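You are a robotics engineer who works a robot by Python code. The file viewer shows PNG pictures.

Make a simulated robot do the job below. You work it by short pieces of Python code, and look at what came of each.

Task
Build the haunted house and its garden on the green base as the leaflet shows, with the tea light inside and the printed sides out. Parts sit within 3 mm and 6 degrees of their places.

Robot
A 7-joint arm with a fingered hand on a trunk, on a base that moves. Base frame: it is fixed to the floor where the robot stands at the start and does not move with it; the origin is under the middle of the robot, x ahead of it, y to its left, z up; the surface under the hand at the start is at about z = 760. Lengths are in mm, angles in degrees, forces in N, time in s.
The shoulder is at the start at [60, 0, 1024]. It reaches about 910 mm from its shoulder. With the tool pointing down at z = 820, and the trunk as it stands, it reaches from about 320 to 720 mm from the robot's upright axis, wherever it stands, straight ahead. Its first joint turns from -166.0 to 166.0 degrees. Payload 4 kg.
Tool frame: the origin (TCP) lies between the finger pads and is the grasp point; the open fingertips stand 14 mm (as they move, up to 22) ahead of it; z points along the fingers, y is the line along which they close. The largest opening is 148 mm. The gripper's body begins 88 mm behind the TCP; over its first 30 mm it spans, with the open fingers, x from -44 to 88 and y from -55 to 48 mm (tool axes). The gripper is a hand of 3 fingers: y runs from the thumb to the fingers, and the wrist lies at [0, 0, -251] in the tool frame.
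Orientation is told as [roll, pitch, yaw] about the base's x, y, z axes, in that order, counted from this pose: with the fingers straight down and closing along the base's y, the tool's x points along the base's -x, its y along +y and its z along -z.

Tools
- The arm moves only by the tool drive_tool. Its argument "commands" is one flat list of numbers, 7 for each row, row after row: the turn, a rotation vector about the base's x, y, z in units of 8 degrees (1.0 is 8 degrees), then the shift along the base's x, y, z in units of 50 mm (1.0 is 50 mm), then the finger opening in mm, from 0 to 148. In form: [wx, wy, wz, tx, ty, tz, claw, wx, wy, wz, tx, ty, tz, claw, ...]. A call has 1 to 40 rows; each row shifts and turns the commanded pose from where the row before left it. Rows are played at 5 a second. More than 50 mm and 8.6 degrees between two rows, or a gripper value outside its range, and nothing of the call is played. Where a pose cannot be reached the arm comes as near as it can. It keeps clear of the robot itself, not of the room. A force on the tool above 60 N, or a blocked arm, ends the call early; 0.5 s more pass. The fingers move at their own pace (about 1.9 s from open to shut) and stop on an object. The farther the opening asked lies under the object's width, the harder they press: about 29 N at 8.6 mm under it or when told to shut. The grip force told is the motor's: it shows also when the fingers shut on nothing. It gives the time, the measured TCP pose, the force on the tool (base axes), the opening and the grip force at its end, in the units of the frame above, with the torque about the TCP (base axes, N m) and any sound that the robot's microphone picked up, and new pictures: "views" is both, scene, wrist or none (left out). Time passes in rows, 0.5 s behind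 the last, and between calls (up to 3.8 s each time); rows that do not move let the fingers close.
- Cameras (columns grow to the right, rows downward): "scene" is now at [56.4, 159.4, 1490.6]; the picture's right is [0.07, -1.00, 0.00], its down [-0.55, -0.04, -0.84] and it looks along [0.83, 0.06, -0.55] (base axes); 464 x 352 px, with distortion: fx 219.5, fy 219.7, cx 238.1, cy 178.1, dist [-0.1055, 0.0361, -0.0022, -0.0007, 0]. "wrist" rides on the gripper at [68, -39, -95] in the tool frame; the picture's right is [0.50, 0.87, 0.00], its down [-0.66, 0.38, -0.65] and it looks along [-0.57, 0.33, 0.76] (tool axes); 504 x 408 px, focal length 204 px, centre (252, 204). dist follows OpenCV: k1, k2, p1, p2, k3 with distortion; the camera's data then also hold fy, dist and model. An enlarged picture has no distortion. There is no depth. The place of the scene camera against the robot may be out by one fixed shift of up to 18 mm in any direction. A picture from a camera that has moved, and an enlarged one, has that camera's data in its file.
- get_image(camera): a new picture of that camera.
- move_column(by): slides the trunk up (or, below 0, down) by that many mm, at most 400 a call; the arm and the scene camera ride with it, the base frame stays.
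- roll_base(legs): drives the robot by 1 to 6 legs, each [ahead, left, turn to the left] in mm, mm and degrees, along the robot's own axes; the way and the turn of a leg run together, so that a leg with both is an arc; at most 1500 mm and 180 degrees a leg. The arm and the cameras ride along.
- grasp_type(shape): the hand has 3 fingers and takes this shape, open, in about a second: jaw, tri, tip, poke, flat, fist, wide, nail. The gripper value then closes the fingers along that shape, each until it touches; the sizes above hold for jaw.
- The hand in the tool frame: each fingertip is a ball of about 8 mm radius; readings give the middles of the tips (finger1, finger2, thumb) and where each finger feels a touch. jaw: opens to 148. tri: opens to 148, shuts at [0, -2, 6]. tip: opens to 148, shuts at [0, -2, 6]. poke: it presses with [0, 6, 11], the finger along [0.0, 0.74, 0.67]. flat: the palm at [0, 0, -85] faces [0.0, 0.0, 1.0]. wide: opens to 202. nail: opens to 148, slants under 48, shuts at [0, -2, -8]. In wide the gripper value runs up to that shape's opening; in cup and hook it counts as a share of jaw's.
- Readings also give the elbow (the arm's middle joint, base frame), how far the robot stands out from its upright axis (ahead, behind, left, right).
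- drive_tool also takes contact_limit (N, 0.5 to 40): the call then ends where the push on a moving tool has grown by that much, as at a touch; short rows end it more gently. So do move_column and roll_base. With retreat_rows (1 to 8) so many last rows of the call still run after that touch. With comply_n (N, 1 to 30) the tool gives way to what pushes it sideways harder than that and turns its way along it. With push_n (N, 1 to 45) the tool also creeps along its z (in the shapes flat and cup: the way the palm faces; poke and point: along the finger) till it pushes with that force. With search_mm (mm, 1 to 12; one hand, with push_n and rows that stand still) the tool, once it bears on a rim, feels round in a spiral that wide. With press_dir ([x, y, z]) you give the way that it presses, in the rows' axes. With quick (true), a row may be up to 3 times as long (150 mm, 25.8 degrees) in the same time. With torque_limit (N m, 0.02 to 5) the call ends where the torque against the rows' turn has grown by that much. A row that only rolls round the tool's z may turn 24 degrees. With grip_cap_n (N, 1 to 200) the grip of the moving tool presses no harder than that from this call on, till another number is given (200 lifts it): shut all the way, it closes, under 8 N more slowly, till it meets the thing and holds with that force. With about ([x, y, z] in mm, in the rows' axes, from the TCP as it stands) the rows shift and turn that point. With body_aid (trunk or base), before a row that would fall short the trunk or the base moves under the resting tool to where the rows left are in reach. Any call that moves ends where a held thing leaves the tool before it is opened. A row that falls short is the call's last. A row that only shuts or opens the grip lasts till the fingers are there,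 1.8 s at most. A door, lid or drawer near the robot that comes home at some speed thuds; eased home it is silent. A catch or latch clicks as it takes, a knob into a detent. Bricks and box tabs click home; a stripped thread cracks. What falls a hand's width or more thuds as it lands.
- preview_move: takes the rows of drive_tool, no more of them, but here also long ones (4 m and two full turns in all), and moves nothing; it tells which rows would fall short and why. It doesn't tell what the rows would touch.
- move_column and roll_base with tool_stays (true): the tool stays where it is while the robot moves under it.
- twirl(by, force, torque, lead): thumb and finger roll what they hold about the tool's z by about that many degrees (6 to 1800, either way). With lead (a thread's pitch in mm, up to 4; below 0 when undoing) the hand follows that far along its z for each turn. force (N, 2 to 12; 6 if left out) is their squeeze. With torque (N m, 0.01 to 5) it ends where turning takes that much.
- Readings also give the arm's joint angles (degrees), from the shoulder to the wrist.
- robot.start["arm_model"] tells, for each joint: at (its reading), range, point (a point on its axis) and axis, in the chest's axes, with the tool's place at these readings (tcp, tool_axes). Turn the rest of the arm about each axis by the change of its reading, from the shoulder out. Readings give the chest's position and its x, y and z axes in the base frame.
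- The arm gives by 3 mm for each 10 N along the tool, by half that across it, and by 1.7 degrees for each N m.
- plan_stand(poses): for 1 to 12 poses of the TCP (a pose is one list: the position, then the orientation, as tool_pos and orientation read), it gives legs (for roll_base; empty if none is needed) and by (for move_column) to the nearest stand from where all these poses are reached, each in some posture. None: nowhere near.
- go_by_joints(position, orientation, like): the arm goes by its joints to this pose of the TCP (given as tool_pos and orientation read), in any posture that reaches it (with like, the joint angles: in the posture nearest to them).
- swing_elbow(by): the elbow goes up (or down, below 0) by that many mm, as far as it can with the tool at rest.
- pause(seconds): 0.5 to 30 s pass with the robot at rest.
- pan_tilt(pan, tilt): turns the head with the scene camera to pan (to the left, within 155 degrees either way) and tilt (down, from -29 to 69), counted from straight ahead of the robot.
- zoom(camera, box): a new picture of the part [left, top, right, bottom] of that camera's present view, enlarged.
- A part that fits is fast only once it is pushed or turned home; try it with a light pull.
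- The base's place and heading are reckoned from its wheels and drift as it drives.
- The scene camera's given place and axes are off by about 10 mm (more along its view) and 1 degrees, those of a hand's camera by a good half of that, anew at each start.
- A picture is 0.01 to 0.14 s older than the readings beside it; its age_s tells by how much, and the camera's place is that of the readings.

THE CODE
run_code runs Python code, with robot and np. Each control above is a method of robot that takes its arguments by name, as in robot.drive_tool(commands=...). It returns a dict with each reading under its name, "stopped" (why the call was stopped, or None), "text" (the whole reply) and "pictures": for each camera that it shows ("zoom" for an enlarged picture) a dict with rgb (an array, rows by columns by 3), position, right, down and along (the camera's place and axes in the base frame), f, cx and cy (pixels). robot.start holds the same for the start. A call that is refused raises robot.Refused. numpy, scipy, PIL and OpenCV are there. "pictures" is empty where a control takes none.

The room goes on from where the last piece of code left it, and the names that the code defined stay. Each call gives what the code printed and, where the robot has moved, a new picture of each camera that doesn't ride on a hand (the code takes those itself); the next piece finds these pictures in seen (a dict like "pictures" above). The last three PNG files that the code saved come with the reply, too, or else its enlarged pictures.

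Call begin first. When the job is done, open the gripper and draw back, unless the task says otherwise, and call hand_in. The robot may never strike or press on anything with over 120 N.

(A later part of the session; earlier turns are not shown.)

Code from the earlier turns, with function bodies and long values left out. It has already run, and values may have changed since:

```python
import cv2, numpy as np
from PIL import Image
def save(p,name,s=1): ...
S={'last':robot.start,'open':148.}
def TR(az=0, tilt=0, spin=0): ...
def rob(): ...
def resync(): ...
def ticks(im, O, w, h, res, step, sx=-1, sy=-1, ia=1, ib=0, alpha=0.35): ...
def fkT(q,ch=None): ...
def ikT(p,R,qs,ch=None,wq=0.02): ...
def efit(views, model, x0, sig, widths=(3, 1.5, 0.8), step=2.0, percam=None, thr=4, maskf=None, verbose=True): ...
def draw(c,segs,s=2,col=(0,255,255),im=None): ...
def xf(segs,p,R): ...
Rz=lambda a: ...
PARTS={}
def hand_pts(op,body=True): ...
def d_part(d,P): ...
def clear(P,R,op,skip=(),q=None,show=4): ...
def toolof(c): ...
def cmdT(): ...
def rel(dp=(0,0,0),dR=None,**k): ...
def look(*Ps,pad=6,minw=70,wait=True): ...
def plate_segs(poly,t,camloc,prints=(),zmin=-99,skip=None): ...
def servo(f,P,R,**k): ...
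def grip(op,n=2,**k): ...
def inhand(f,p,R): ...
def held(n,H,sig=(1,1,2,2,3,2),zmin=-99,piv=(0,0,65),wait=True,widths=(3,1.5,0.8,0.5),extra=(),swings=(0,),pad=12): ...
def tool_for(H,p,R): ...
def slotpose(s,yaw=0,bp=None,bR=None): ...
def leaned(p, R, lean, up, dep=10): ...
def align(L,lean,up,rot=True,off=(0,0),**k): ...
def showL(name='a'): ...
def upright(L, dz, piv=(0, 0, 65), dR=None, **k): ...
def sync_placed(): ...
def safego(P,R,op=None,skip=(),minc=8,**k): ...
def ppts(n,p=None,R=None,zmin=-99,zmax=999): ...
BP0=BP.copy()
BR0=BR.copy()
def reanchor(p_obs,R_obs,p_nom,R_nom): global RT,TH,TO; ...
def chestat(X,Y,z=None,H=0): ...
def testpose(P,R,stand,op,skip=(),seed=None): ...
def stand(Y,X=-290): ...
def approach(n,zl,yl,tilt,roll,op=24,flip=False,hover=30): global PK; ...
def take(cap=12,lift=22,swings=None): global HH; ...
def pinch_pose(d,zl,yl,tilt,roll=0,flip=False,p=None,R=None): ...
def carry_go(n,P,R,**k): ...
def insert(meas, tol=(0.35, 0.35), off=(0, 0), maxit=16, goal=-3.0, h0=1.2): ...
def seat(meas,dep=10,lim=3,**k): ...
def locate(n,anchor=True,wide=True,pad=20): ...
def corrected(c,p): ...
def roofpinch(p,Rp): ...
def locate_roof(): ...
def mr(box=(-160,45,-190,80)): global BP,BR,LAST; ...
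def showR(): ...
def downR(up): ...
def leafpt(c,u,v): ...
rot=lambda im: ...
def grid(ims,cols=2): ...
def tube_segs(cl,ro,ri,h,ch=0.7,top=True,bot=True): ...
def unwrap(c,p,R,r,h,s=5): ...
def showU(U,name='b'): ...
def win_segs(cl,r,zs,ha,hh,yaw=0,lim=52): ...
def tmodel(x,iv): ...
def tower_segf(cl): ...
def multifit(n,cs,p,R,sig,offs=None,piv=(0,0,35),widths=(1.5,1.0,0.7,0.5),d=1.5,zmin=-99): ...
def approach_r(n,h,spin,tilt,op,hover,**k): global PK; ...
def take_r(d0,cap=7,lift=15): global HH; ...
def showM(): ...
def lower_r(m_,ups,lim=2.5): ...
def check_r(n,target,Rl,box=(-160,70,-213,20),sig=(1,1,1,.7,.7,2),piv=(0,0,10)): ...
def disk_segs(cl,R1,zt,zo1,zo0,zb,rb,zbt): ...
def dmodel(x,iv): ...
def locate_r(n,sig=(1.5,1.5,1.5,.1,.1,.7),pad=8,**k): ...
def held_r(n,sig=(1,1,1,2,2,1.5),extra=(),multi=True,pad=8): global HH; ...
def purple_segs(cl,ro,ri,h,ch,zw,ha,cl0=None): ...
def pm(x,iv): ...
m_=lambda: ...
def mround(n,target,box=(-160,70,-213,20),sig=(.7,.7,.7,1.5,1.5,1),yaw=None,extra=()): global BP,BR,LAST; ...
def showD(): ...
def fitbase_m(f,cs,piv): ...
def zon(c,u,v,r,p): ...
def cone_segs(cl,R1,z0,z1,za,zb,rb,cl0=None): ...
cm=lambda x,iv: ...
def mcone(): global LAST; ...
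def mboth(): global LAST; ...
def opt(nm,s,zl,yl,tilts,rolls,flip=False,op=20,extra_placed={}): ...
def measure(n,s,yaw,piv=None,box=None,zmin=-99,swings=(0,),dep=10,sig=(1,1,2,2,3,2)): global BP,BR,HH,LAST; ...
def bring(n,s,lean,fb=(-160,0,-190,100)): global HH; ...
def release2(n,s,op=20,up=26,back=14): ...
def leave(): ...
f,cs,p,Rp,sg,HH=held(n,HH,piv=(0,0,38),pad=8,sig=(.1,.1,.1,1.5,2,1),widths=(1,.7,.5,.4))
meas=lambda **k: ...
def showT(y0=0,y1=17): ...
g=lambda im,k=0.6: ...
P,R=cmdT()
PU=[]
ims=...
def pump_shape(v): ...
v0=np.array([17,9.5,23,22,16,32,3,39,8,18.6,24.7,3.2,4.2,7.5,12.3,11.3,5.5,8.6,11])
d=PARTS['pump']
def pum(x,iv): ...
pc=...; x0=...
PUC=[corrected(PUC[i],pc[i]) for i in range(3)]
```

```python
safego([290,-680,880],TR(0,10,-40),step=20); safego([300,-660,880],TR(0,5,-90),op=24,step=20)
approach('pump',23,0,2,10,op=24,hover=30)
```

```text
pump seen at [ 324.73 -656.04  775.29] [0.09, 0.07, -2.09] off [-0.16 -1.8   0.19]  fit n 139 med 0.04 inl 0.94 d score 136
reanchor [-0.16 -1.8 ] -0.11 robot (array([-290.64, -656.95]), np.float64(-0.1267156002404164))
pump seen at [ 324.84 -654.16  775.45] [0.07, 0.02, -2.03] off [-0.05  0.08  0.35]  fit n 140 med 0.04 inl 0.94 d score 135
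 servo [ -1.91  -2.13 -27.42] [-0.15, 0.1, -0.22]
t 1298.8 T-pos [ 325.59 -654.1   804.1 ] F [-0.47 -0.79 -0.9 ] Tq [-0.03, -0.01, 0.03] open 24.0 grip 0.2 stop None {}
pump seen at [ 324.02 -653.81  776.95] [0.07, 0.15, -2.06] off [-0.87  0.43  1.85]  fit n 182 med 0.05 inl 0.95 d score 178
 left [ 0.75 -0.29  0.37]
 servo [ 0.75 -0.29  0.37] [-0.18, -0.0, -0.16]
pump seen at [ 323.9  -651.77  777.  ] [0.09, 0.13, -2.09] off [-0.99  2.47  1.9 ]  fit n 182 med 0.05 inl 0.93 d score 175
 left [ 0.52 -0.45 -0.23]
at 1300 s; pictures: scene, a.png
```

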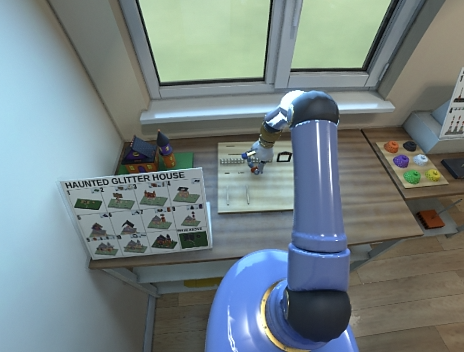

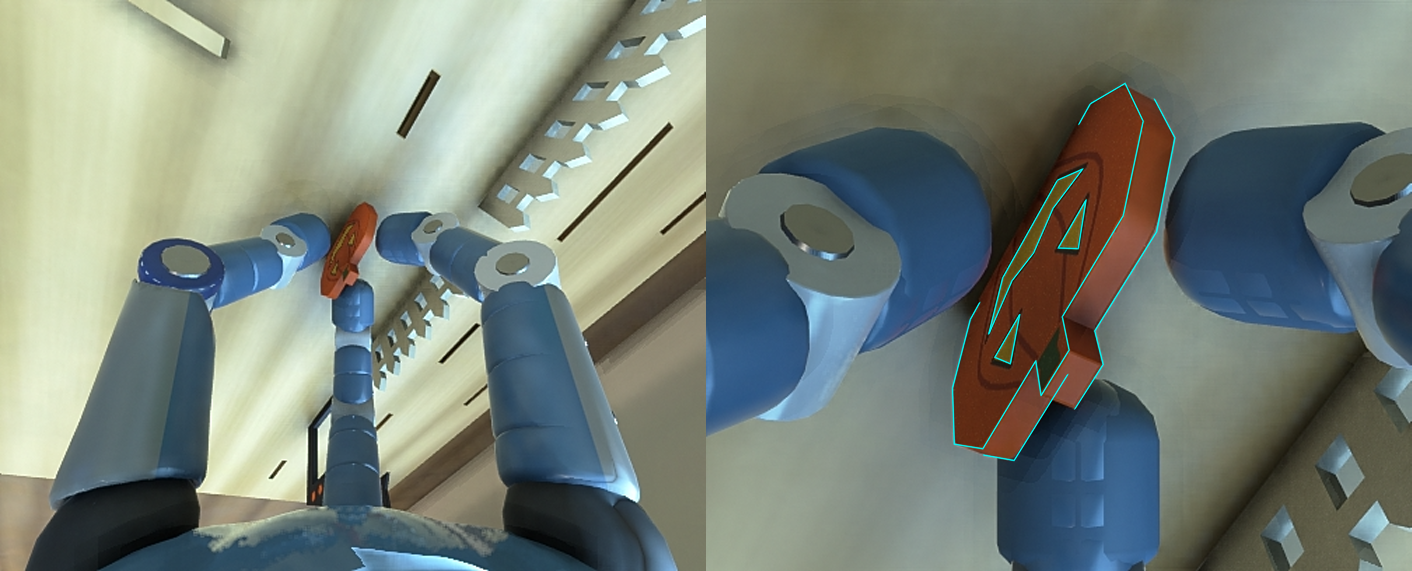

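```python
take(cap=8); save(np.array(Image.open('a.png')),'c')
n='pump'; bring(n,'pump',2,fb=(-160,0,-210,30))
ps,Rs=slotpose('pump',0)
P,R=tool_for(HH,*leaned(ps+[-18,0,0],Rs,2,16)); carry_go(n,P,R,step=12,minh=4); print(clear(P,R,12,[n],S['last']['joint angles']))
box=(-160,-30,-190,-20); meas=lambda **k:measure(n,'pump',0,box=box,**{'sig':(.5,.5,.5,1,2,1),**k})
L=meas(); showL()
P,R=tool_for(HH,*leaned(L['ps'],L['Rs'],2,2)); print(clear(P,R,12,[n]),clear(P+[1,0,-12],R,20,[n]))
```

```text
t 1301.8 T-pos [ 325.75 -653.63  805.1 ] F [-1.55  0.08  0.6 ] Tq [0.03, 0.0, 0.03] open 14.5 grip 3.9 stop None {'touch': [[5.8, -0.5, 2.4], [-5.5, -0.4, 3.4], [-0.4, -6.5, 4.2]]}
t 1302.8 T-pos [ 325.72 -653.72  805.2 ] F [-0.38 -0.19  0.7 ] Tq [0.02, -0.02, 0.0] open 12.1 grip 8.1 stop None {'touch': [[5.1, -0.4, 2.7], [-5.5, -0.3, 3.1], [0.0, -6.1, 4.1]]}
[[7.1, 5.0, 2.7], [-6.7, 5.0, 3.0], [-0.1, -10.7, 4.5]]
t 1304.8 T-pos [ 327.74 -653.96  828.8 ] F [-0.35  0.54  0.3 ] Tq [0.03, -0.05, 0.0] open 11.5 grip 7.3 stop None {'touch': [[6.0, -0.1, 3.8], [-5.2, -0.4, 2.7], [0.0, -5.6, 3.5]]}
[[6.6, 4.0, 2.6], [-7.1, 4.1, 3.3], [0.0, -11.1, 4.9]]
fit n 155 med 0.04 inl 0.91 d [0.04, -0.02, -0.22, -0.22, 0.04, -0.0] sd [0.12, 0.18, 0.36, 0.47, 0.14, 0.18] scores [144, 144, 144, 144, 70]
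pump at [ 325.72 -653.93  797.52] [-1.61, -5.77, -3.57] in-hand pivot [-0.12, -3.52, 6.38] turned [-1.88, -5.81, -1.68]
robot (array([-307.37, -656.02]), np.float64(0.17328439975958077)) stop None [644.0, 325.0, 328.0, 281.0] tool [ 286.45 -654.51  990.4 ]
robot (array([-312.05, -381.81]), np.float64(-0.026715600240422077)) stop None [645.0, 326.0, 327.0, 299.0] tool [ 283.8  -376.65  989.1 ]
robot (array([-290.17, -367.27]), np.float64(0.07328439975957224)) stop None [645.0, 305.0, 328.0, 290.0] tool [ 303.43 -366.42  989.9 ]
fit n 154 med 0.06 inl 0.94 d [-0.0, -0.04, -0.03, 0.19, 0.06, -0.02] sd [0.09, 0.18, 0.26, 0.42, 0.14, 0.18] scores [150, 150, 150]
pump at [ 301.87 -370.31  960.25] [-9.93, -2.98, -0.3] in-hand pivot [0.11, -3.67, 6.66] turned [1.04, 0.84, 0.13]
base [ 397.54 -166.6   779.18] [0.05, 0.26, -0.2] score 505 505
reanchor [ 1.89 -0.1 ] -0.15 robot (array([-291.66, -369.03]), np.float64(0.22267642924543907))
[0.0, 39.8, 6.2, 88.5, 7.9, 52.2, -0.5]
[(34.0, 'ceil', 5), (37.6, 'cone', 9), (39.9, 'base', 6), (44.0, 'leaflet', 2)]
tab [-16.76, -0.79, 14.75] ang [-0.7, -2.2, -0.3] | n 155 med 0.05 inl 0.94 [0.27, -3.58, 6.38] turned [-0.38, -0.06, -0.27] | n 851 med 0.11 inl 0.90  [0.15 0.02] F [ 0.24 -0.17  0.12]
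[(15.9, 'ceil', 5), (17.9, 'cone', 9), (25.1, 'purple', 9), (25.5, 'base', 6)] [(12.2, 'ceil', 5), (12.8, 'base', 6), (16.2, 'cone', 9), (21.5, 'purple', 9)]
at 1317 s; pictures: scene, c.png, b.png, a.png
```

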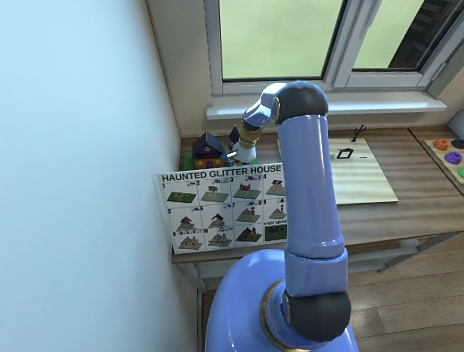

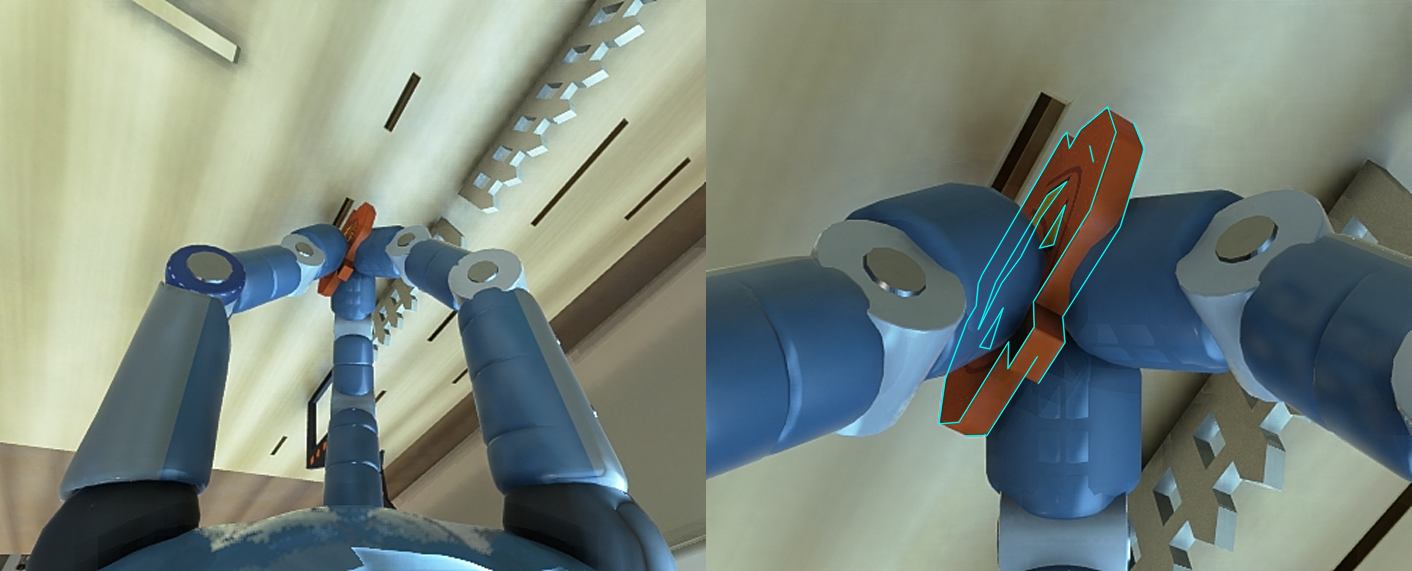

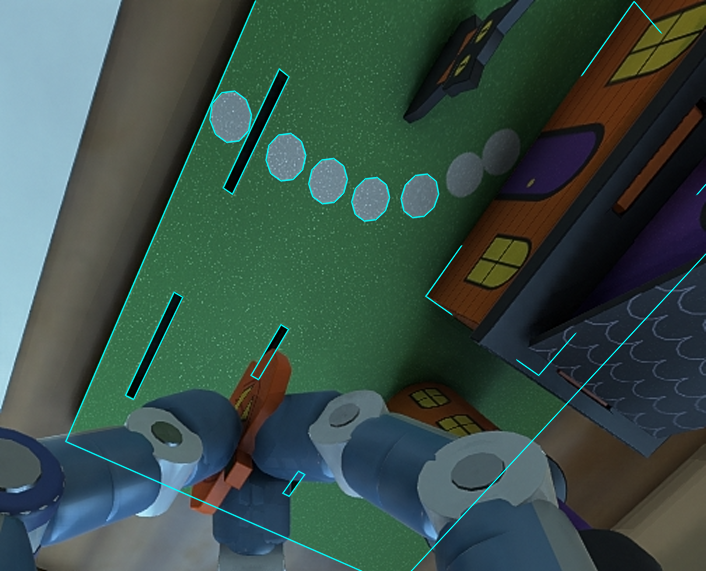

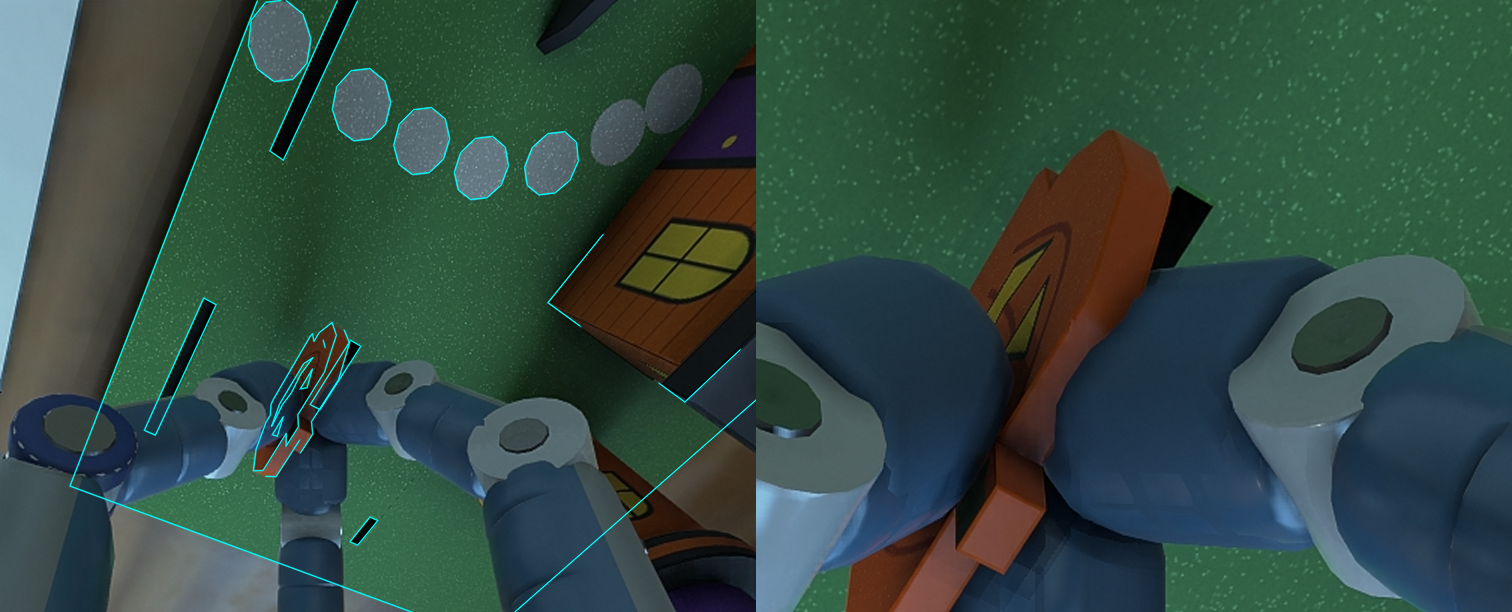

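```python
align(L,1.5,4,off=(-3,0),contact_limit=2.5); L=meas()
meas=lambda **k:measure(n,'pump',0,box=box,**{'sig':(.2,.1,.1,.3,1,.5),**k})
align(L,1.5,2.5,rot=False,contact_limit=2.5); L=meas()
ok=insert(meas,tol=(0.35,0.5),off=(0.1,0),maxit=10)
if ok:
    upright(LAST,1.5,piv=(0,0,PK['zl']),contact_limit=4); L=meas(zmin=0); L=seat(meas)
else: showT()
```

```text
tab [-3.9, -0.32, 5.09] ang [-0.2, -1.3, 0.4] | n 158 med 0.04 inl 0.93 [0.32, -3.69, 6.26] turned [-0.12, -0.09, 0.22] | n 746 med 0.09 inl 0.90  [ 0.11 -0.08] F [-0.25  0.17 -0.29]
tab [-0.93, 0.09, 2.42] ang [-0.3, -1.3, 0.4] | n 157 med 0.04 inl 0.92 [0.32, -3.7, 6.24] turned [-0.09, 0.01, -0.01] | n 746 med 0.08 inl 0.92  [ 0.2  -0.05] F [ 0.19  0.2  -0.16]
tab [0.63, 0.02, 1.36] ang [-0.3, -1.2, 0.4] | n 155 med 0.04 inl 0.93 [0.33, -3.71, 6.24] turned [-0.04, -0.0, 0.0] | n 752 med 0.08 inl 0.91  [ 0.18 -0.01] F [-0.18  0.06 -0.17]
tab [0.63, 0.07, 1.33] ang [-0.3, -1.3, 0.4] | n 155 med 0.04 inl 0.93 [0.34, -3.7, 6.24] turned [0.01, -0.01, 0.01] | n 750 med 0.09 inl 0.92  [ 0.19 -0.  ] F [ 0.18  0.29 -0.19]
tab [-0.47, 0.22, 1.69] ang [-0.3, -0.9, 0.8] | n 155 med 0.04 inl 0.92 [0.3, -3.76, 6.23] turned [-0.01, 0.37, 0.42] | n 721 med 0.09 inl 0.92  [ 0.25 -0.04] F [-0.11 -0.08  0.09]
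tab [0.58, 0.22, 1.37] ang [-0.2, -0.9, 0.8] | n 153 med 0.05 inl 0.91 [0.3, -3.76, 6.24] turned [0.09, 0.02, -0.0] | n 755 med 0.09 inl 0.91  [ 0.31 -0.11] F [ 0.06  0.19 -0.11]
tab [-0.26, 0.37, 1.09] ang [-0.2, -0.9, 0.9] | n 156 med 0.04 inl 0.90 [0.28, -3.75, 6.24] turned [-0.0, -0.01, 0.02] | n 781 med 0.09 inl 0.90  [0.17 0.08] F [ 0.3   0.29 -0.51]
tab [-0.13, -0.08, 0.7] ang [-0.2, -0.9, 0.8] | n 153 med 0.04 inl 0.93 [0.27, -3.76, 6.25] turned [0.02, 0.0, -0.03] | n 721 med 0.08 inl 0.93  [0.15 0.07] F [-0.08  0.1   0.49]
tab [0.14, 0.06, -1.46] ang [-0.1, -0.9, 0.9] | n 151 med 0.04 inl 0.93 [0.27, -3.73, 6.25] turned [0.03, -0.06, 0.03] | n 715 med 0.09 inl 0.93  [ 0.2  -0.03] F [-0.22  0.17 -0.36]
tab [0.3, 0.02, -2.76] ang [-0.2, -1.0, 0.9] | n 150 med 0.05 inl 0.94 [0.26, -3.73, 6.26] turned [-0.06, -0.08, 0.01] | n 712 med 0.09 inl 0.92  [ 0.13 -0.06] F [-0.06 -0.5  -0.05]
tab [0.27, -0.23, -4.82] ang [-0.1, -0.9, 0.9] | n 149 med 0.04 inl 0.87 [0.3, -3.74, 6.28] turned [0.14, 0.11, -0.01] | n 780 med 0.09 inl 0.90  [0.18 0.05] F [0.18 0.05 0.21]
IN
 upright [ 0.26  0.21 -1.5 ]
tab [0.23, -0.21, -6.58] ang [-0.1, -0.6, 0.8] | n 135 med 0.04 inl 0.94 [0.26, -3.76, 6.28] turned [-0.02, 0.34, -0.06] | n 692 med 0.08 inl 0.94  [0.25 0.04] F [-0.03 -0.09 -0.15]
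t 1334.2 T-pos [ 306.87 -288.48  810.1 ] F [ 0.51 -0.37  1.4 ] Tq [0.03, 0.0, 0.0] open 11.0 grip 8.3 stop stopped in row 8: the force on the tool changed by as much as was asked; the commanded pose now lies on the row's line, as far along as the tool got {'touch': [[6.6, -1.1, 4.1], [-5.6, -0.6, 4.0], [-0.3, -5.6, 3.9]]}
tab [0.14, -0.13, -9.96] ang [-0.2, -0.1, 1.0] | n 139 med 0.04 inl 0.91 [0.19, -3.68, 6.21] turned [-0.11, 0.47, 0.13] | n 716 med 0.08 inl 0.91  [ 0.12 -0.06] F [0.25 0.32 1.61]
at 1335 s; pictures: scene, a.png
```

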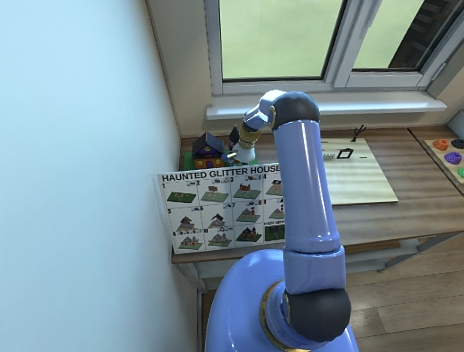

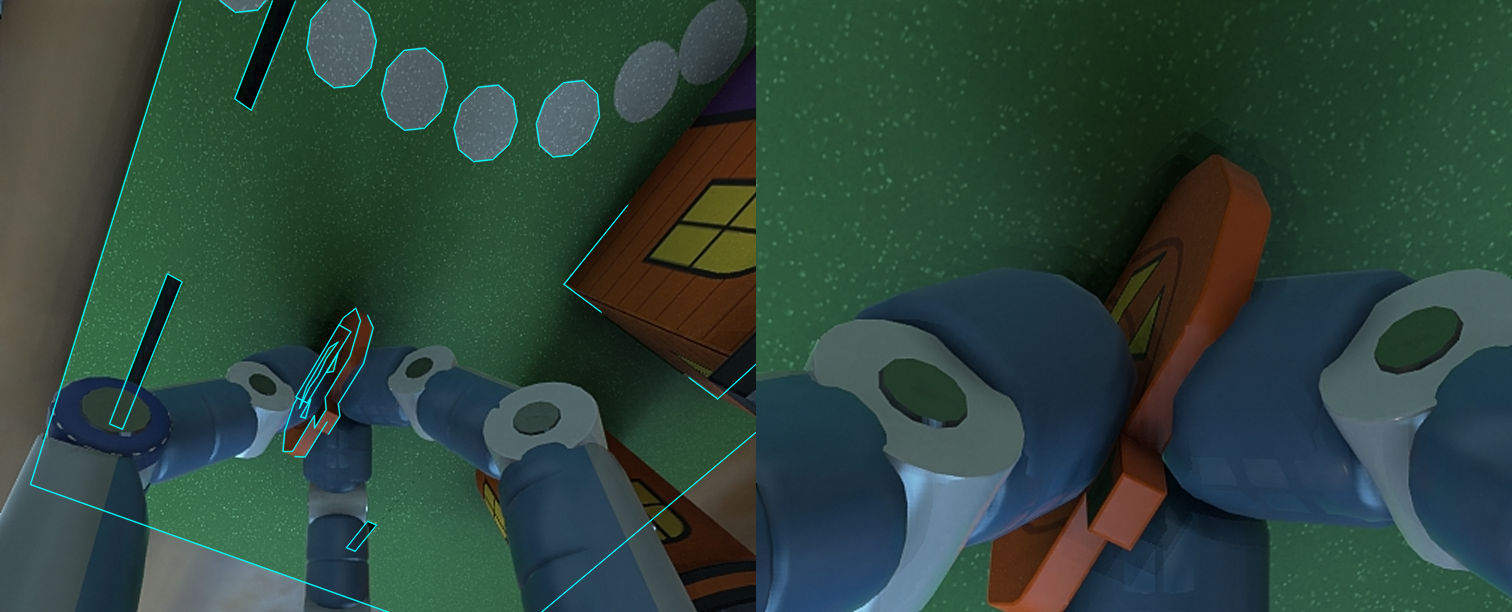

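```python
release2('pump','pump',op=22,up=28)
BP=BP0.copy(); BR=BR0.copy(); sync_placed()
d=PARTS['tree']; ps,Rs=slotpose('tree',0)
def selfclear(P,R,op,d):
    H=hand_pts(op); W_=H[:,:3]@R.T+P; v=d_part(d,W_)-H[:,3]; keep=np.linalg.norm(H[:,:3]-[0,0,6],axis=1)>8+op/2+9
    return round(float(v[keep].min()),1),int(H[keep,4][v[keep].argmin()])
for flip,zl,yl,roll,tilts in ((False,58,-0.5,18,(14,16)),(False,58,-0.5,24,(15,)),(False,58,-0.5,30,(16,)),(True,58,-0.5,0,(14,16)),(True,58,-0.5,10,(14,16)),(False,92,-3.2,22,(15,))):
    for tilt in tilts:
        P,R=pinch_pose(d,zl,yl,tilt,roll,flip); ch=chestat(-287,d['p'][1]-roll*4); q,e=ikT(P,R,[0,60,0,60,0,50,-160 if flip else 0],ch); J=fkT(q,ch)[2]
        o=(int(np.linalg.norm(J[5]-J[1])),clear(P,R,22,['tree'],show=1),selfclear(P,R,22,d),selfclear(P,R,4,d))
        pl=[]
        for t2_ in ((1,4) if not flip else (3,)):
            P,R=pinch_pose(dict(p=ps,R=Rs),zl,yl,t2_,roll,flip); pl.append(clear(P,R,20,['tree'],show=2))
        print(flip,zl,roll,tilt,'pick',o,'place',pl)
```

```text
[(11.6, 'ceil', 5), (13.4, 'base', 6), (15.0, 'cone', 9), (20.4, 'purple', 9)]
t 1336.6 T-pos [ 306.96 -288.51  810.1 ] F [ 0.12  0.38 -1.1 ] Tq [-0.02, 0.01, -0.01] open 22.4 grip 0.0 stop None {}
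 fit n 170 med 0.06 inl 0.98 d [0.02, -0.03, -0.07, -0.02, -0.02, 0.05] sd [0.1, 0.16, 0.4, 0.35, 0.19, 0.15]
placed pump [0.14, -0.18, -0.31] [0.08, 0.07, 0.85]  fit n 829 med 0.12 inl 0.88 
False 58 18 14 pick (647, [(20.3, 'sill', 5)], (3.6, 4), (-0.1, 4)) place [[(4.5, 'disk', 4), (8.0, 'purple', 5)], [(5.4, 'disk', 4), (9.3, 'purple', 5)]]
False 58 18 16 pick (638, [(22.0, 'sill', 5)], (3.0, 4), (-0.6, 4)) place [[(4.5, 'disk', 4), (8.0, 'purple', 5)], [(5.4, 'disk', 4), (9.3, 'purple', 5)]]
False 58 24 15 pick (642, [(21.4, 'sill', 5)], (3.4, 4), (0.5, 4)) place [[(7.9, 'disk', 4), (13.7, 'purple', 5)], [(8.8, 'disk', 4), (14.5, 'cone', 5)]]
False 58 30 16 pick (638, [(22.4, 'sill', 5)], (3.6, 4), (1.8, 4)) place [[(10.8, 'disk', 4), (17.0, 'tower', 4)], [(11.5, 'disk', 4), (18.0, 'tower', 4)]]
True 58 0 14 pick (643, [(4.3, 'sill', 2)], (9.6, 6), (4.2, 0)) place [[(15.8, 'cone', 9), (24.0, 'disk', 1)]]
True 58 0 16 pick (634, [(5.8, 'sill', 2)], (9.9, 6), (3.7, 0)) place [[(15.8, 'cone', 9), (24.0, 'disk', 1)]]
True 58 10 14 pick (641, [(5.0, 'sill', 2)], (9.5, 6), (4.2, 0)) place [[(27.7, 'disk', 1), (31.8, 'cone', 9)]]
True 58 10 16 pick (633, [(6.4, 'sill', 2)], (9.8, 6), (3.7, 0)) place [[(27.7, 'disk', 1), (31.8, 'cone', 9)]]
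False 92 22 15 pick (641, [(21.4, 'sill', 5)], (5.6, 6), (0.7, 6)) place [[(10.5, 'cone', 5), (17.2, 'purple', 4)], [(12.1, 'cone', 5), (18.4, 'purple', 4)]]
at 1340 s; pictures: scene, b.png
```

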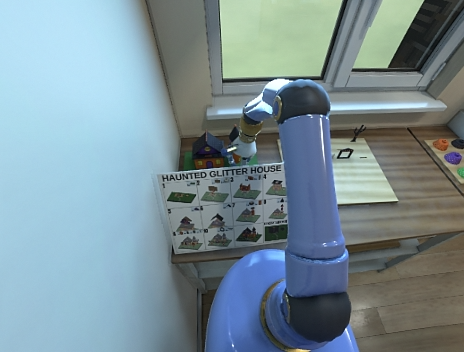

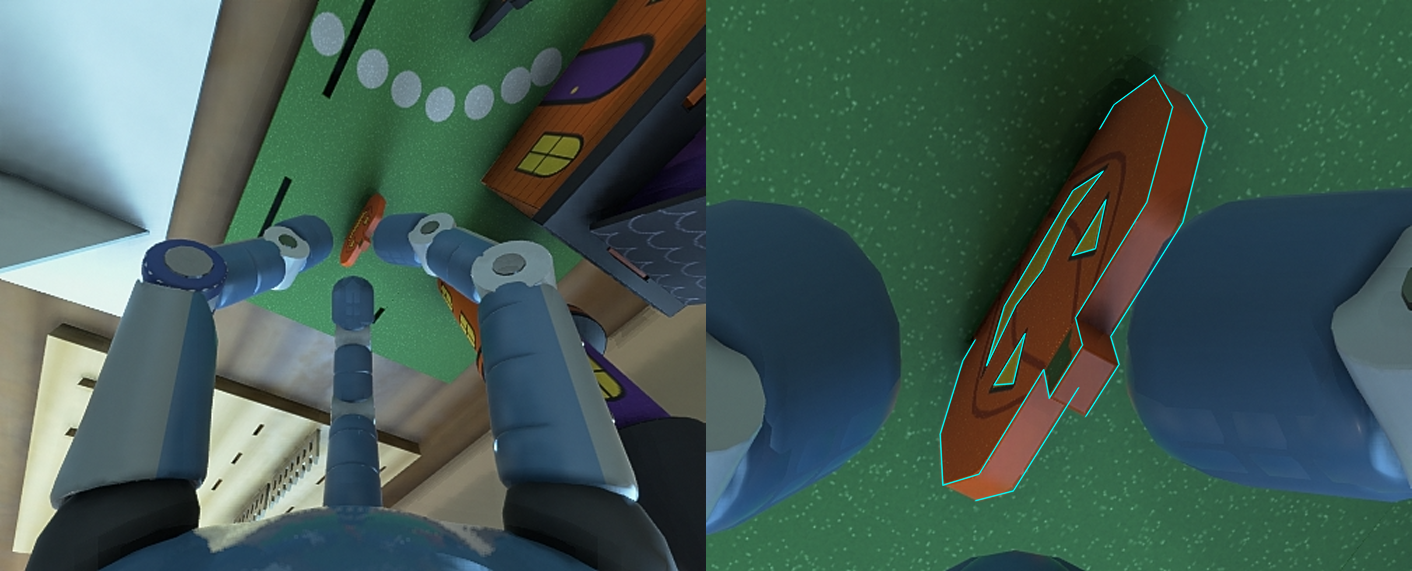

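```python
leave()
stand(-905,-291); resync()
n='tree'; d=PARTS[n]; PK=dict(n=n,zl=58,yl=-0.5,tilt=16,roll=27,op=24,flip=False)
P,R=pinch_pose(d,58,-0.5,16,27)
safego(P+[-70,0,100],R,op=24,step=25,astep=5)
f,cs,p,Rp,sg=locate(n); reanchor(p,d['R'],d['p'],d['R']); save(np.hstack([draw(f,[],1.4),draw(cs[0],sg,1.4)]),'b')
print(testpose(P,R,rob()[0],24,skip=[n]))
safego(P+[0,0,68],R,step=15,minc=4)
f,cs,p,Rp,sg=locate(n,wide=False); save(np.hstack([draw(f,[],1.4),draw(cs[0],sg,1.4)]),'a'); print(S['last']['joint angles'])
```

```text
robot (array([-312.14, -370.62]), np.float64(0.022676429245450436)) stop None [634.0, 324.0, 328.0, 291.0] tool [ 278.72 -402.44  987.9 ]
robot (array([-319.31, -913.43]), np.float64(-0.5773235707545581)) stop None [634.0, 324.0, 328.0, 291.0] tool [ 270.7  -952.43  987.5 ]
robot (array([-292.04, -905.41]), np.float64(-0.47732357075454956)) stop None [633.0, 306.0, 327.0, 300.0] tool [ 300.23 -938.42  989.2 ]
tree seen at [ 476.01 -888.32  776.88] [-0.18, -0.34, -1.8] off [-4.99 -2.12  1.78]  fit n 283 med 0.11 inl 0.81 d score 261
reanchor [-4.99 -2.12] -0.0 robot (array([-286.83, -903.26]), np.float64(-0.47732357075454956))
err 0.0 ext 645 q [ 15.  76.  19.  40.  13.  53. -13.] [(22.1, 'sill', 5), (44.5, 'tray', 6), (60.5, 'table', 6), (70.9, 'wall', 4)]
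tree seen at [ 481.88 -885.72  775.81] [-0.06, -0.23, -2.29] off [0.88 0.48 0.71]  fit n 169 med 0.06 inl 0.89 d score 143
[12.4, 67.9, 12.5, 42.7, 19.2, 57.6, -12.3]
at 1352 s; pictures: scene, b.png, a.png
```

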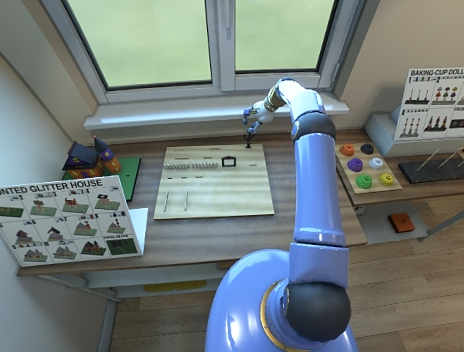

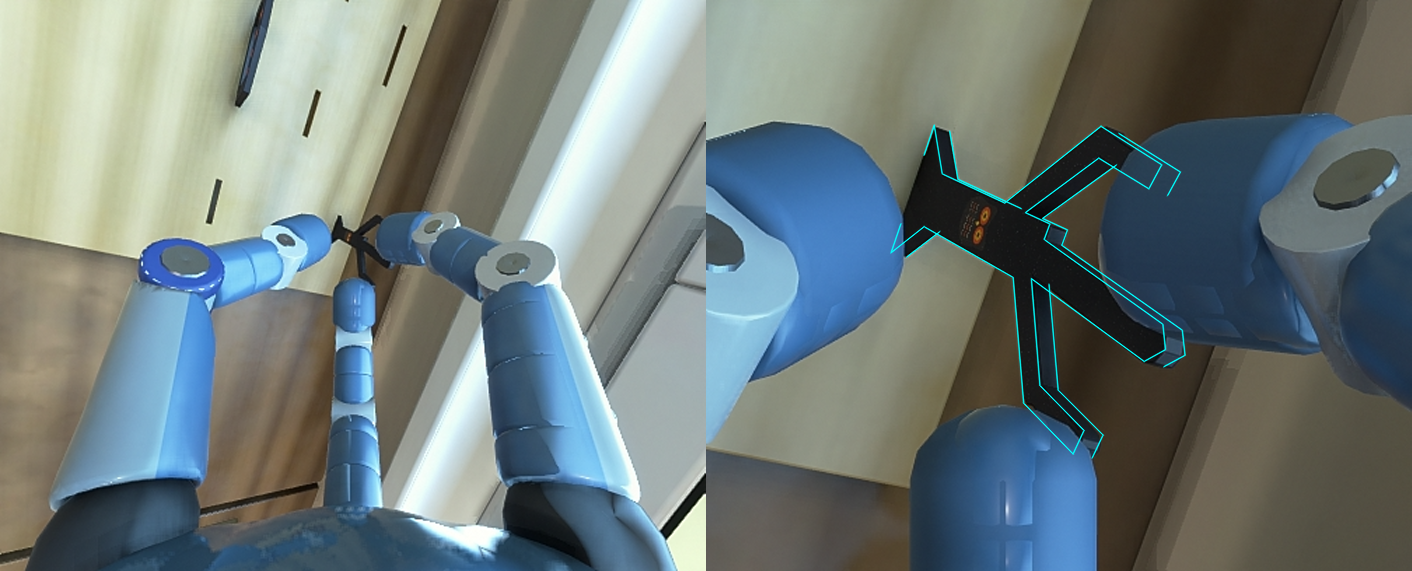

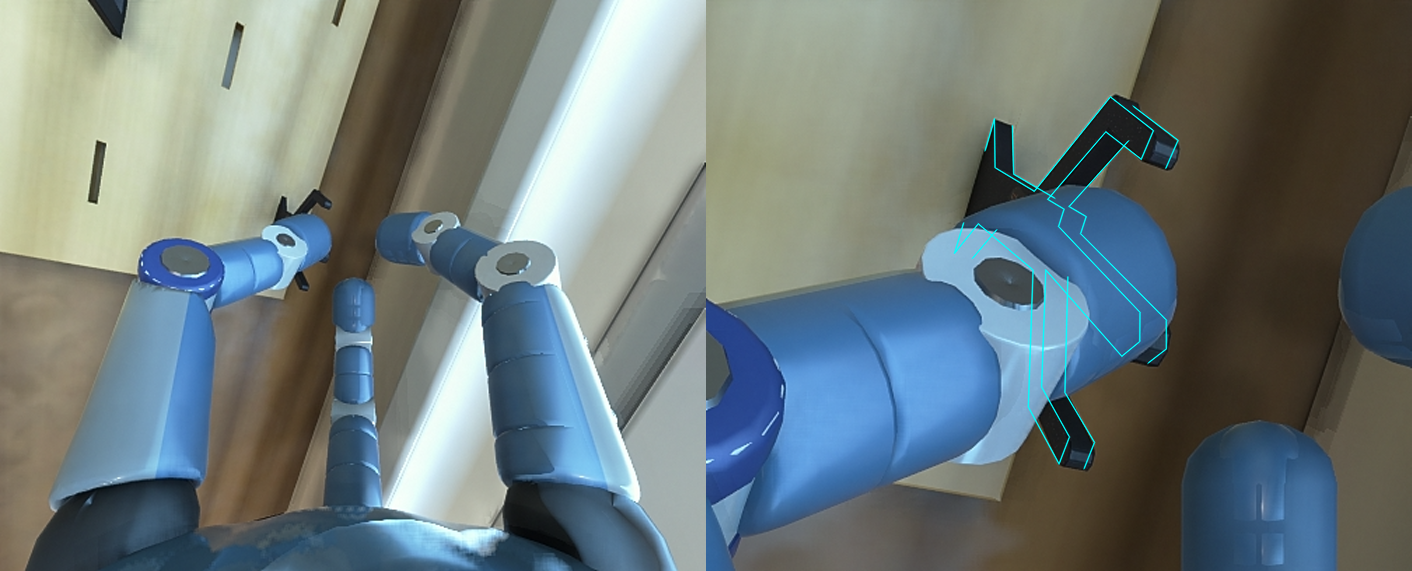

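```python
grip(28,3)
def tp(p,Rp): return pinch_pose(d,PK['zl'],PK['yl'],PK['tilt'],PK['roll'],p=p,R=Rz(-2))
f,cs,p,Rp,sg=locate(n,wide=False); P,R=tp(p,Rp)
print(min(selfclear(P+[0,0,h],R,28,dict(d,p=p)) for h in range(0,70,5)))
r=servo(f,P+[0,0,35],R,step=5,contact_limit=2)
if not r['stopped']:
    f,cs,p,Rp,sg=locate(n,wide=False); P,R=tp(p,Rp); r=servo(f,P,R,step=4,contact_limit=2)
for i in range(3):
    f,cs,p,Rp,sg=locate(n,wide=False); P,R=tp(p,Rp); e=P-toolof(f)[0]; print(' left',e)
    if np.abs(e[:2]).max()<0.6 and abs(e[2])<0.9 or i==2 or r['stopped']: break
    r=servo(f,P,R,step=3,contact_limit=3,quiet=True)
PK.update(f=f,p=p,R=Rp); save(np.hstack([draw(f,[],1.4),draw(cs[0],sg,1.4)]),'a')
```

```text
t 1352.8 T-pos [ 483.77 -887.98  906.2 ] F [-0.19 -0.25  0.5 ] Tq [0.01, 0.03, 0.0] open 28.9 grip 0.0 stop None {}
tree seen at [ 481.85 -885.65  776.03] [-0.02, -0.25, -2.1] off [0.85 0.55 0.93]  fit n 172 med 0.08 inl 0.84 d score 144
(4.9, 4)
 servo [ -1.12  -1.72 -31.31] [0.15, 0.14, -0.07]
t 1355.2 T-pos [ 481.68 -891.19  873.2 ] F [-0.54  0.28  0.8 ] Tq [-0.03, -0.0, -0.04] open 28.9 grip 0.1 stop None {}
tree seen at [ 480.87 -886.39  776.19] [0.16, 0.17, -1.65] off [-0.13 -0.19  1.09]  fit n 268 med 0.11 inl 0.79 d score 229
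 servo [  0.05   1.3  -34.06] [-0.02, -0.34, -0.11]
t 1358.0 T-pos [ 482.05 -890.05  840.1 ] F [ 0.6   0.23 -0.4 ] Tq [0.01, 0.01, 0.01] open 28.9 grip 0.1 stop None {}
tree seen at [ 480.26 -886.68  776.54] [-0.07, -0.1, -1.49] off [-0.74 -0.48  1.44]  fit n 308 med 0.12 inl 0.81 d score 260
 left [-0.34  0.81 -0.11]
 servo [-0.34  0.81 -0.11] [-0.07, 0.24, -0.03]
tree seen at [ 481.18 -886.54  776.1 ] [-0.17, -0.16, -1.56] off [ 0.18 -0.34  1.  ]  fit n 311 med 0.12 inl 0.81 d score 267
 left [ 0.26 -0.37  0.24]
at 1360 s; pictures: scene, a.png
```

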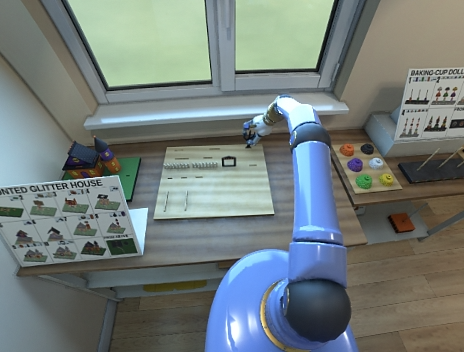

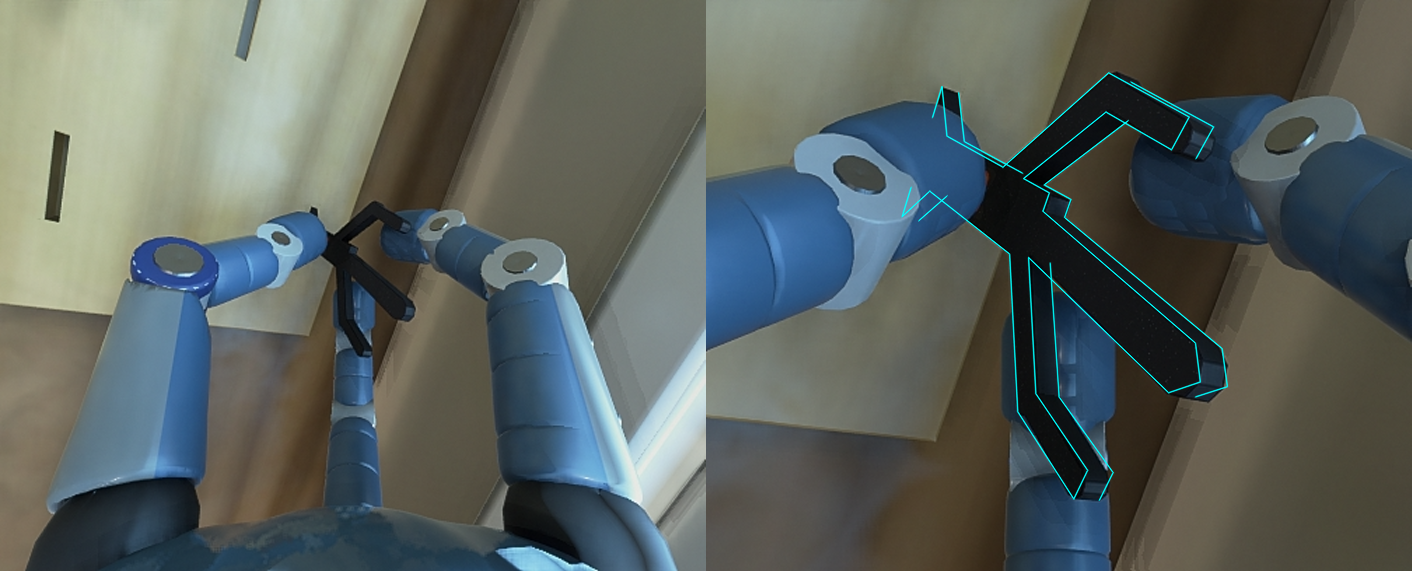

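```python
HH=inhand(PK['f'],PK['p'],PK['R'])
grip(17,2,grip_cap_n=8); r=grip(0,4); print(r['fingertips'])
f,cs,p,Rp,sg=locate(n,wide=False); save(np.hstack([draw(f,[],1.4),draw(cs[0],sg,1.4)]),'a')
```

```text
t 1361.2 T-pos [ 481.85 -889.36  841.3 ] F [-0.98 -0.42  0.8 ] Tq [-0.02, 0.01, -0.03] open 16.8 grip 0.1 stop None {}
t 1362.7 T-pos [ 481.76 -889.33  841.4 ] F [-1.58 -0.33  1.  ] Tq [0.02, -0.01, 0.05] open 5.1 grip 5.8 stop None {'touch': [[5.1, 0.4, 5.4], [-6.3, 1.7, 3.6], [-0.9, -5.5, 7.3]]}
[[7.5, 5.0, 6.0], [-6.7, 6.1, 4.9], [0.9, -9.9, 6.3]]
tree seen at [ 481.24 -886.29  776.21] [0.54, -0.1, -3.53] off [ 0.24 -0.09  1.11]  fit n 259 med 0.14 inl 0.73 d score 225
at 1363 s; pictures: scene, a.png
```

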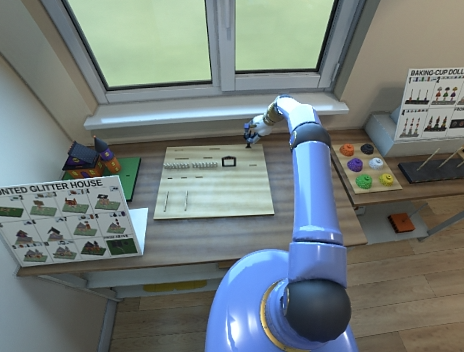

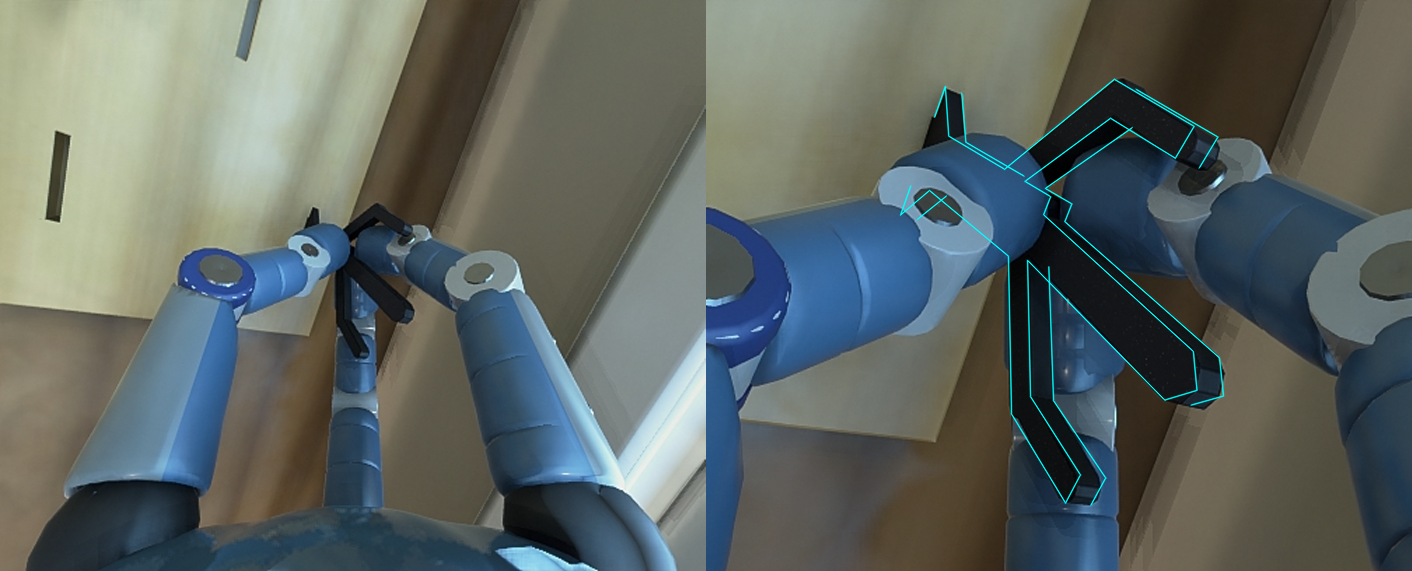

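```python
r=grip(0,2)
r=rel([0,0,22],step=2.5,contact_limit=6); print(r['fingertips'])
f,cs,p,Rp,sg,HH=held(n,HH,piv=(0,-0.5,58),swings=(-19,-16,-13,-10,-7,-3,0),pad=25,sig=(1,1,2,3,3,4))
PARTS[n].update(p=p,R=Rp); save(np.hstack([draw(f,[],1.4),draw(cs[0],sg,1.4)]),'a')
```

```text
t 1363.7 T-pos [ 481.76 -889.33  841.4 ] F [ 0.64 -0.31  0.3 ] Tq [-0.03, 0.03, 0.04] open 5.0 grip 5.3 stop None {'touch': [[5.3, -0.2, 4.4], [-5.8, -0.1, 3.1], [0.4, -4.8, 6.2]]}
t 1365.9 T-pos [ 482.15 -890.08  862.  ] F [-0.13 -0.06  0.7 ] Tq [-0.03, -0.0, 0.01] open 6.1 grip 5.5 stop None {'touch': [[5.2, -0.2, 6.0], [-6.9, -2.0, 3.7], [-1.3, -5.5, 6.4]]}
[[7.5, 5.0, 6.0], [-8.4, 3.5, 5.1], [-0.3, -10.6, 6.0]]
fit n 231 med 0.14 inl 0.75 d [-0.27, -0.23, 0.31, -0.53, 0.26, -0.05] sd [0.15, 0.07, 0.3, 0.15, 0.11, 0.21] scores [99, 114, 190, 133, 134, 88, 112]
tree at [ 490.38 -885.8   795.43] [2.04, -7.79, -12.92] in-hand pivot [-1.98, -2.42, 8.81] turned [1.24, -7.8, -11.32]
at 1366 s; pictures: scene, a.png
```

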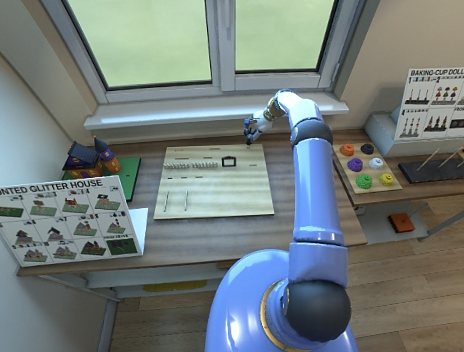

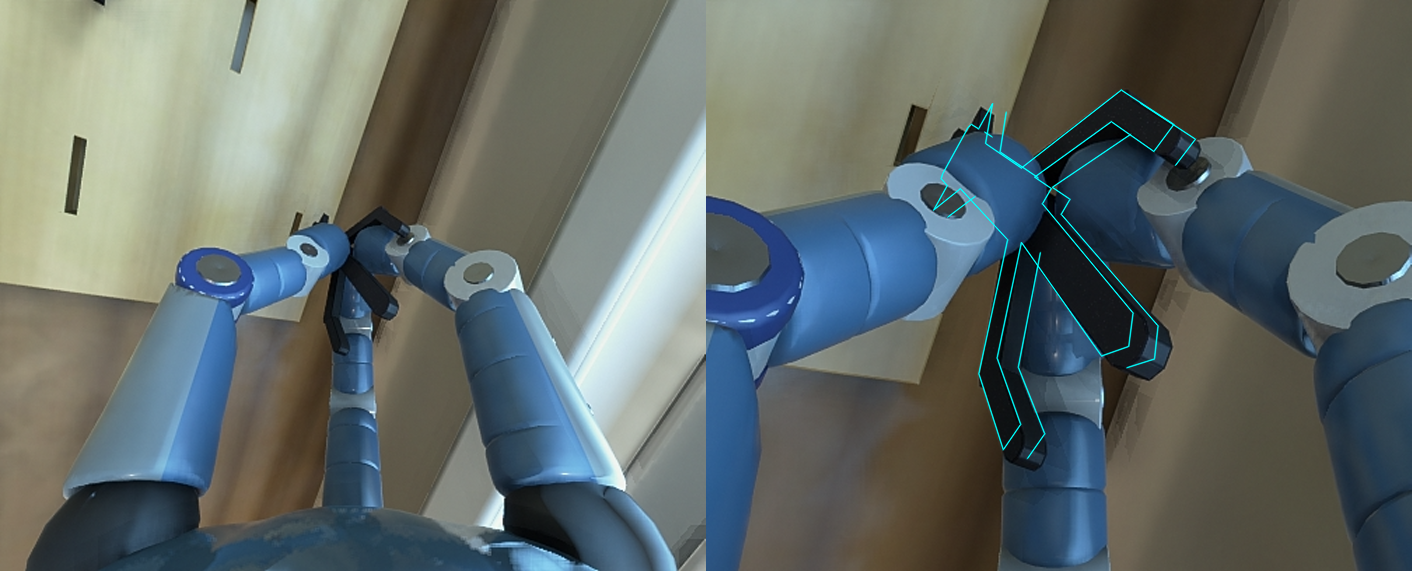

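```python
import inspect
n='tree'; piv=(0,-0.5,58)
f,cs,p,Rp,sg,H2=held(n,HH,piv=piv,swings=(0,-3,3,-6,6),pad=15,sig=(1,1,2,2,3,3))
print(S['last']['fingertips'], S['last']['opening'], S['last'].get('grip force'))
save(np.hstack([draw(f,[],1.6),draw(cs[0],sg,1.6,im=cv2.resize(g(cs[0].im,0.55),None,fx=1.6,fy=1.6,interpolation=cv2.INTER_CUBIC))]),'a')
save(cv2.resize(g(cs[0].im,0.5),None,fx=2.4,fy=2.4,interpolation=cv2.INTER_CUBIC),'b')
```

```text
fit n 250 med 0.09 inl 0.79 d [-0.28, 0.03, 0.45, -0.28, -0.18, 0.06] sd [0.15, 0.06, 0.29, 0.1, 0.09, 0.19] scores [208, 180, 209, 184, 168]
tree at [ 486.59 -887.19  798.34] [0.6, -6.28, -12.83] in-hand pivot [-0.91, -3.54, 5.41] turned [-1.06, 1.79, -0.09]
[[7.5, 5.0, 6.0], [-8.4, 3.5, 5.1], [-0.3, -10.6, 6.0]] 6.1 None
at 1367 s; pictures: scene, a.png, b.png
```

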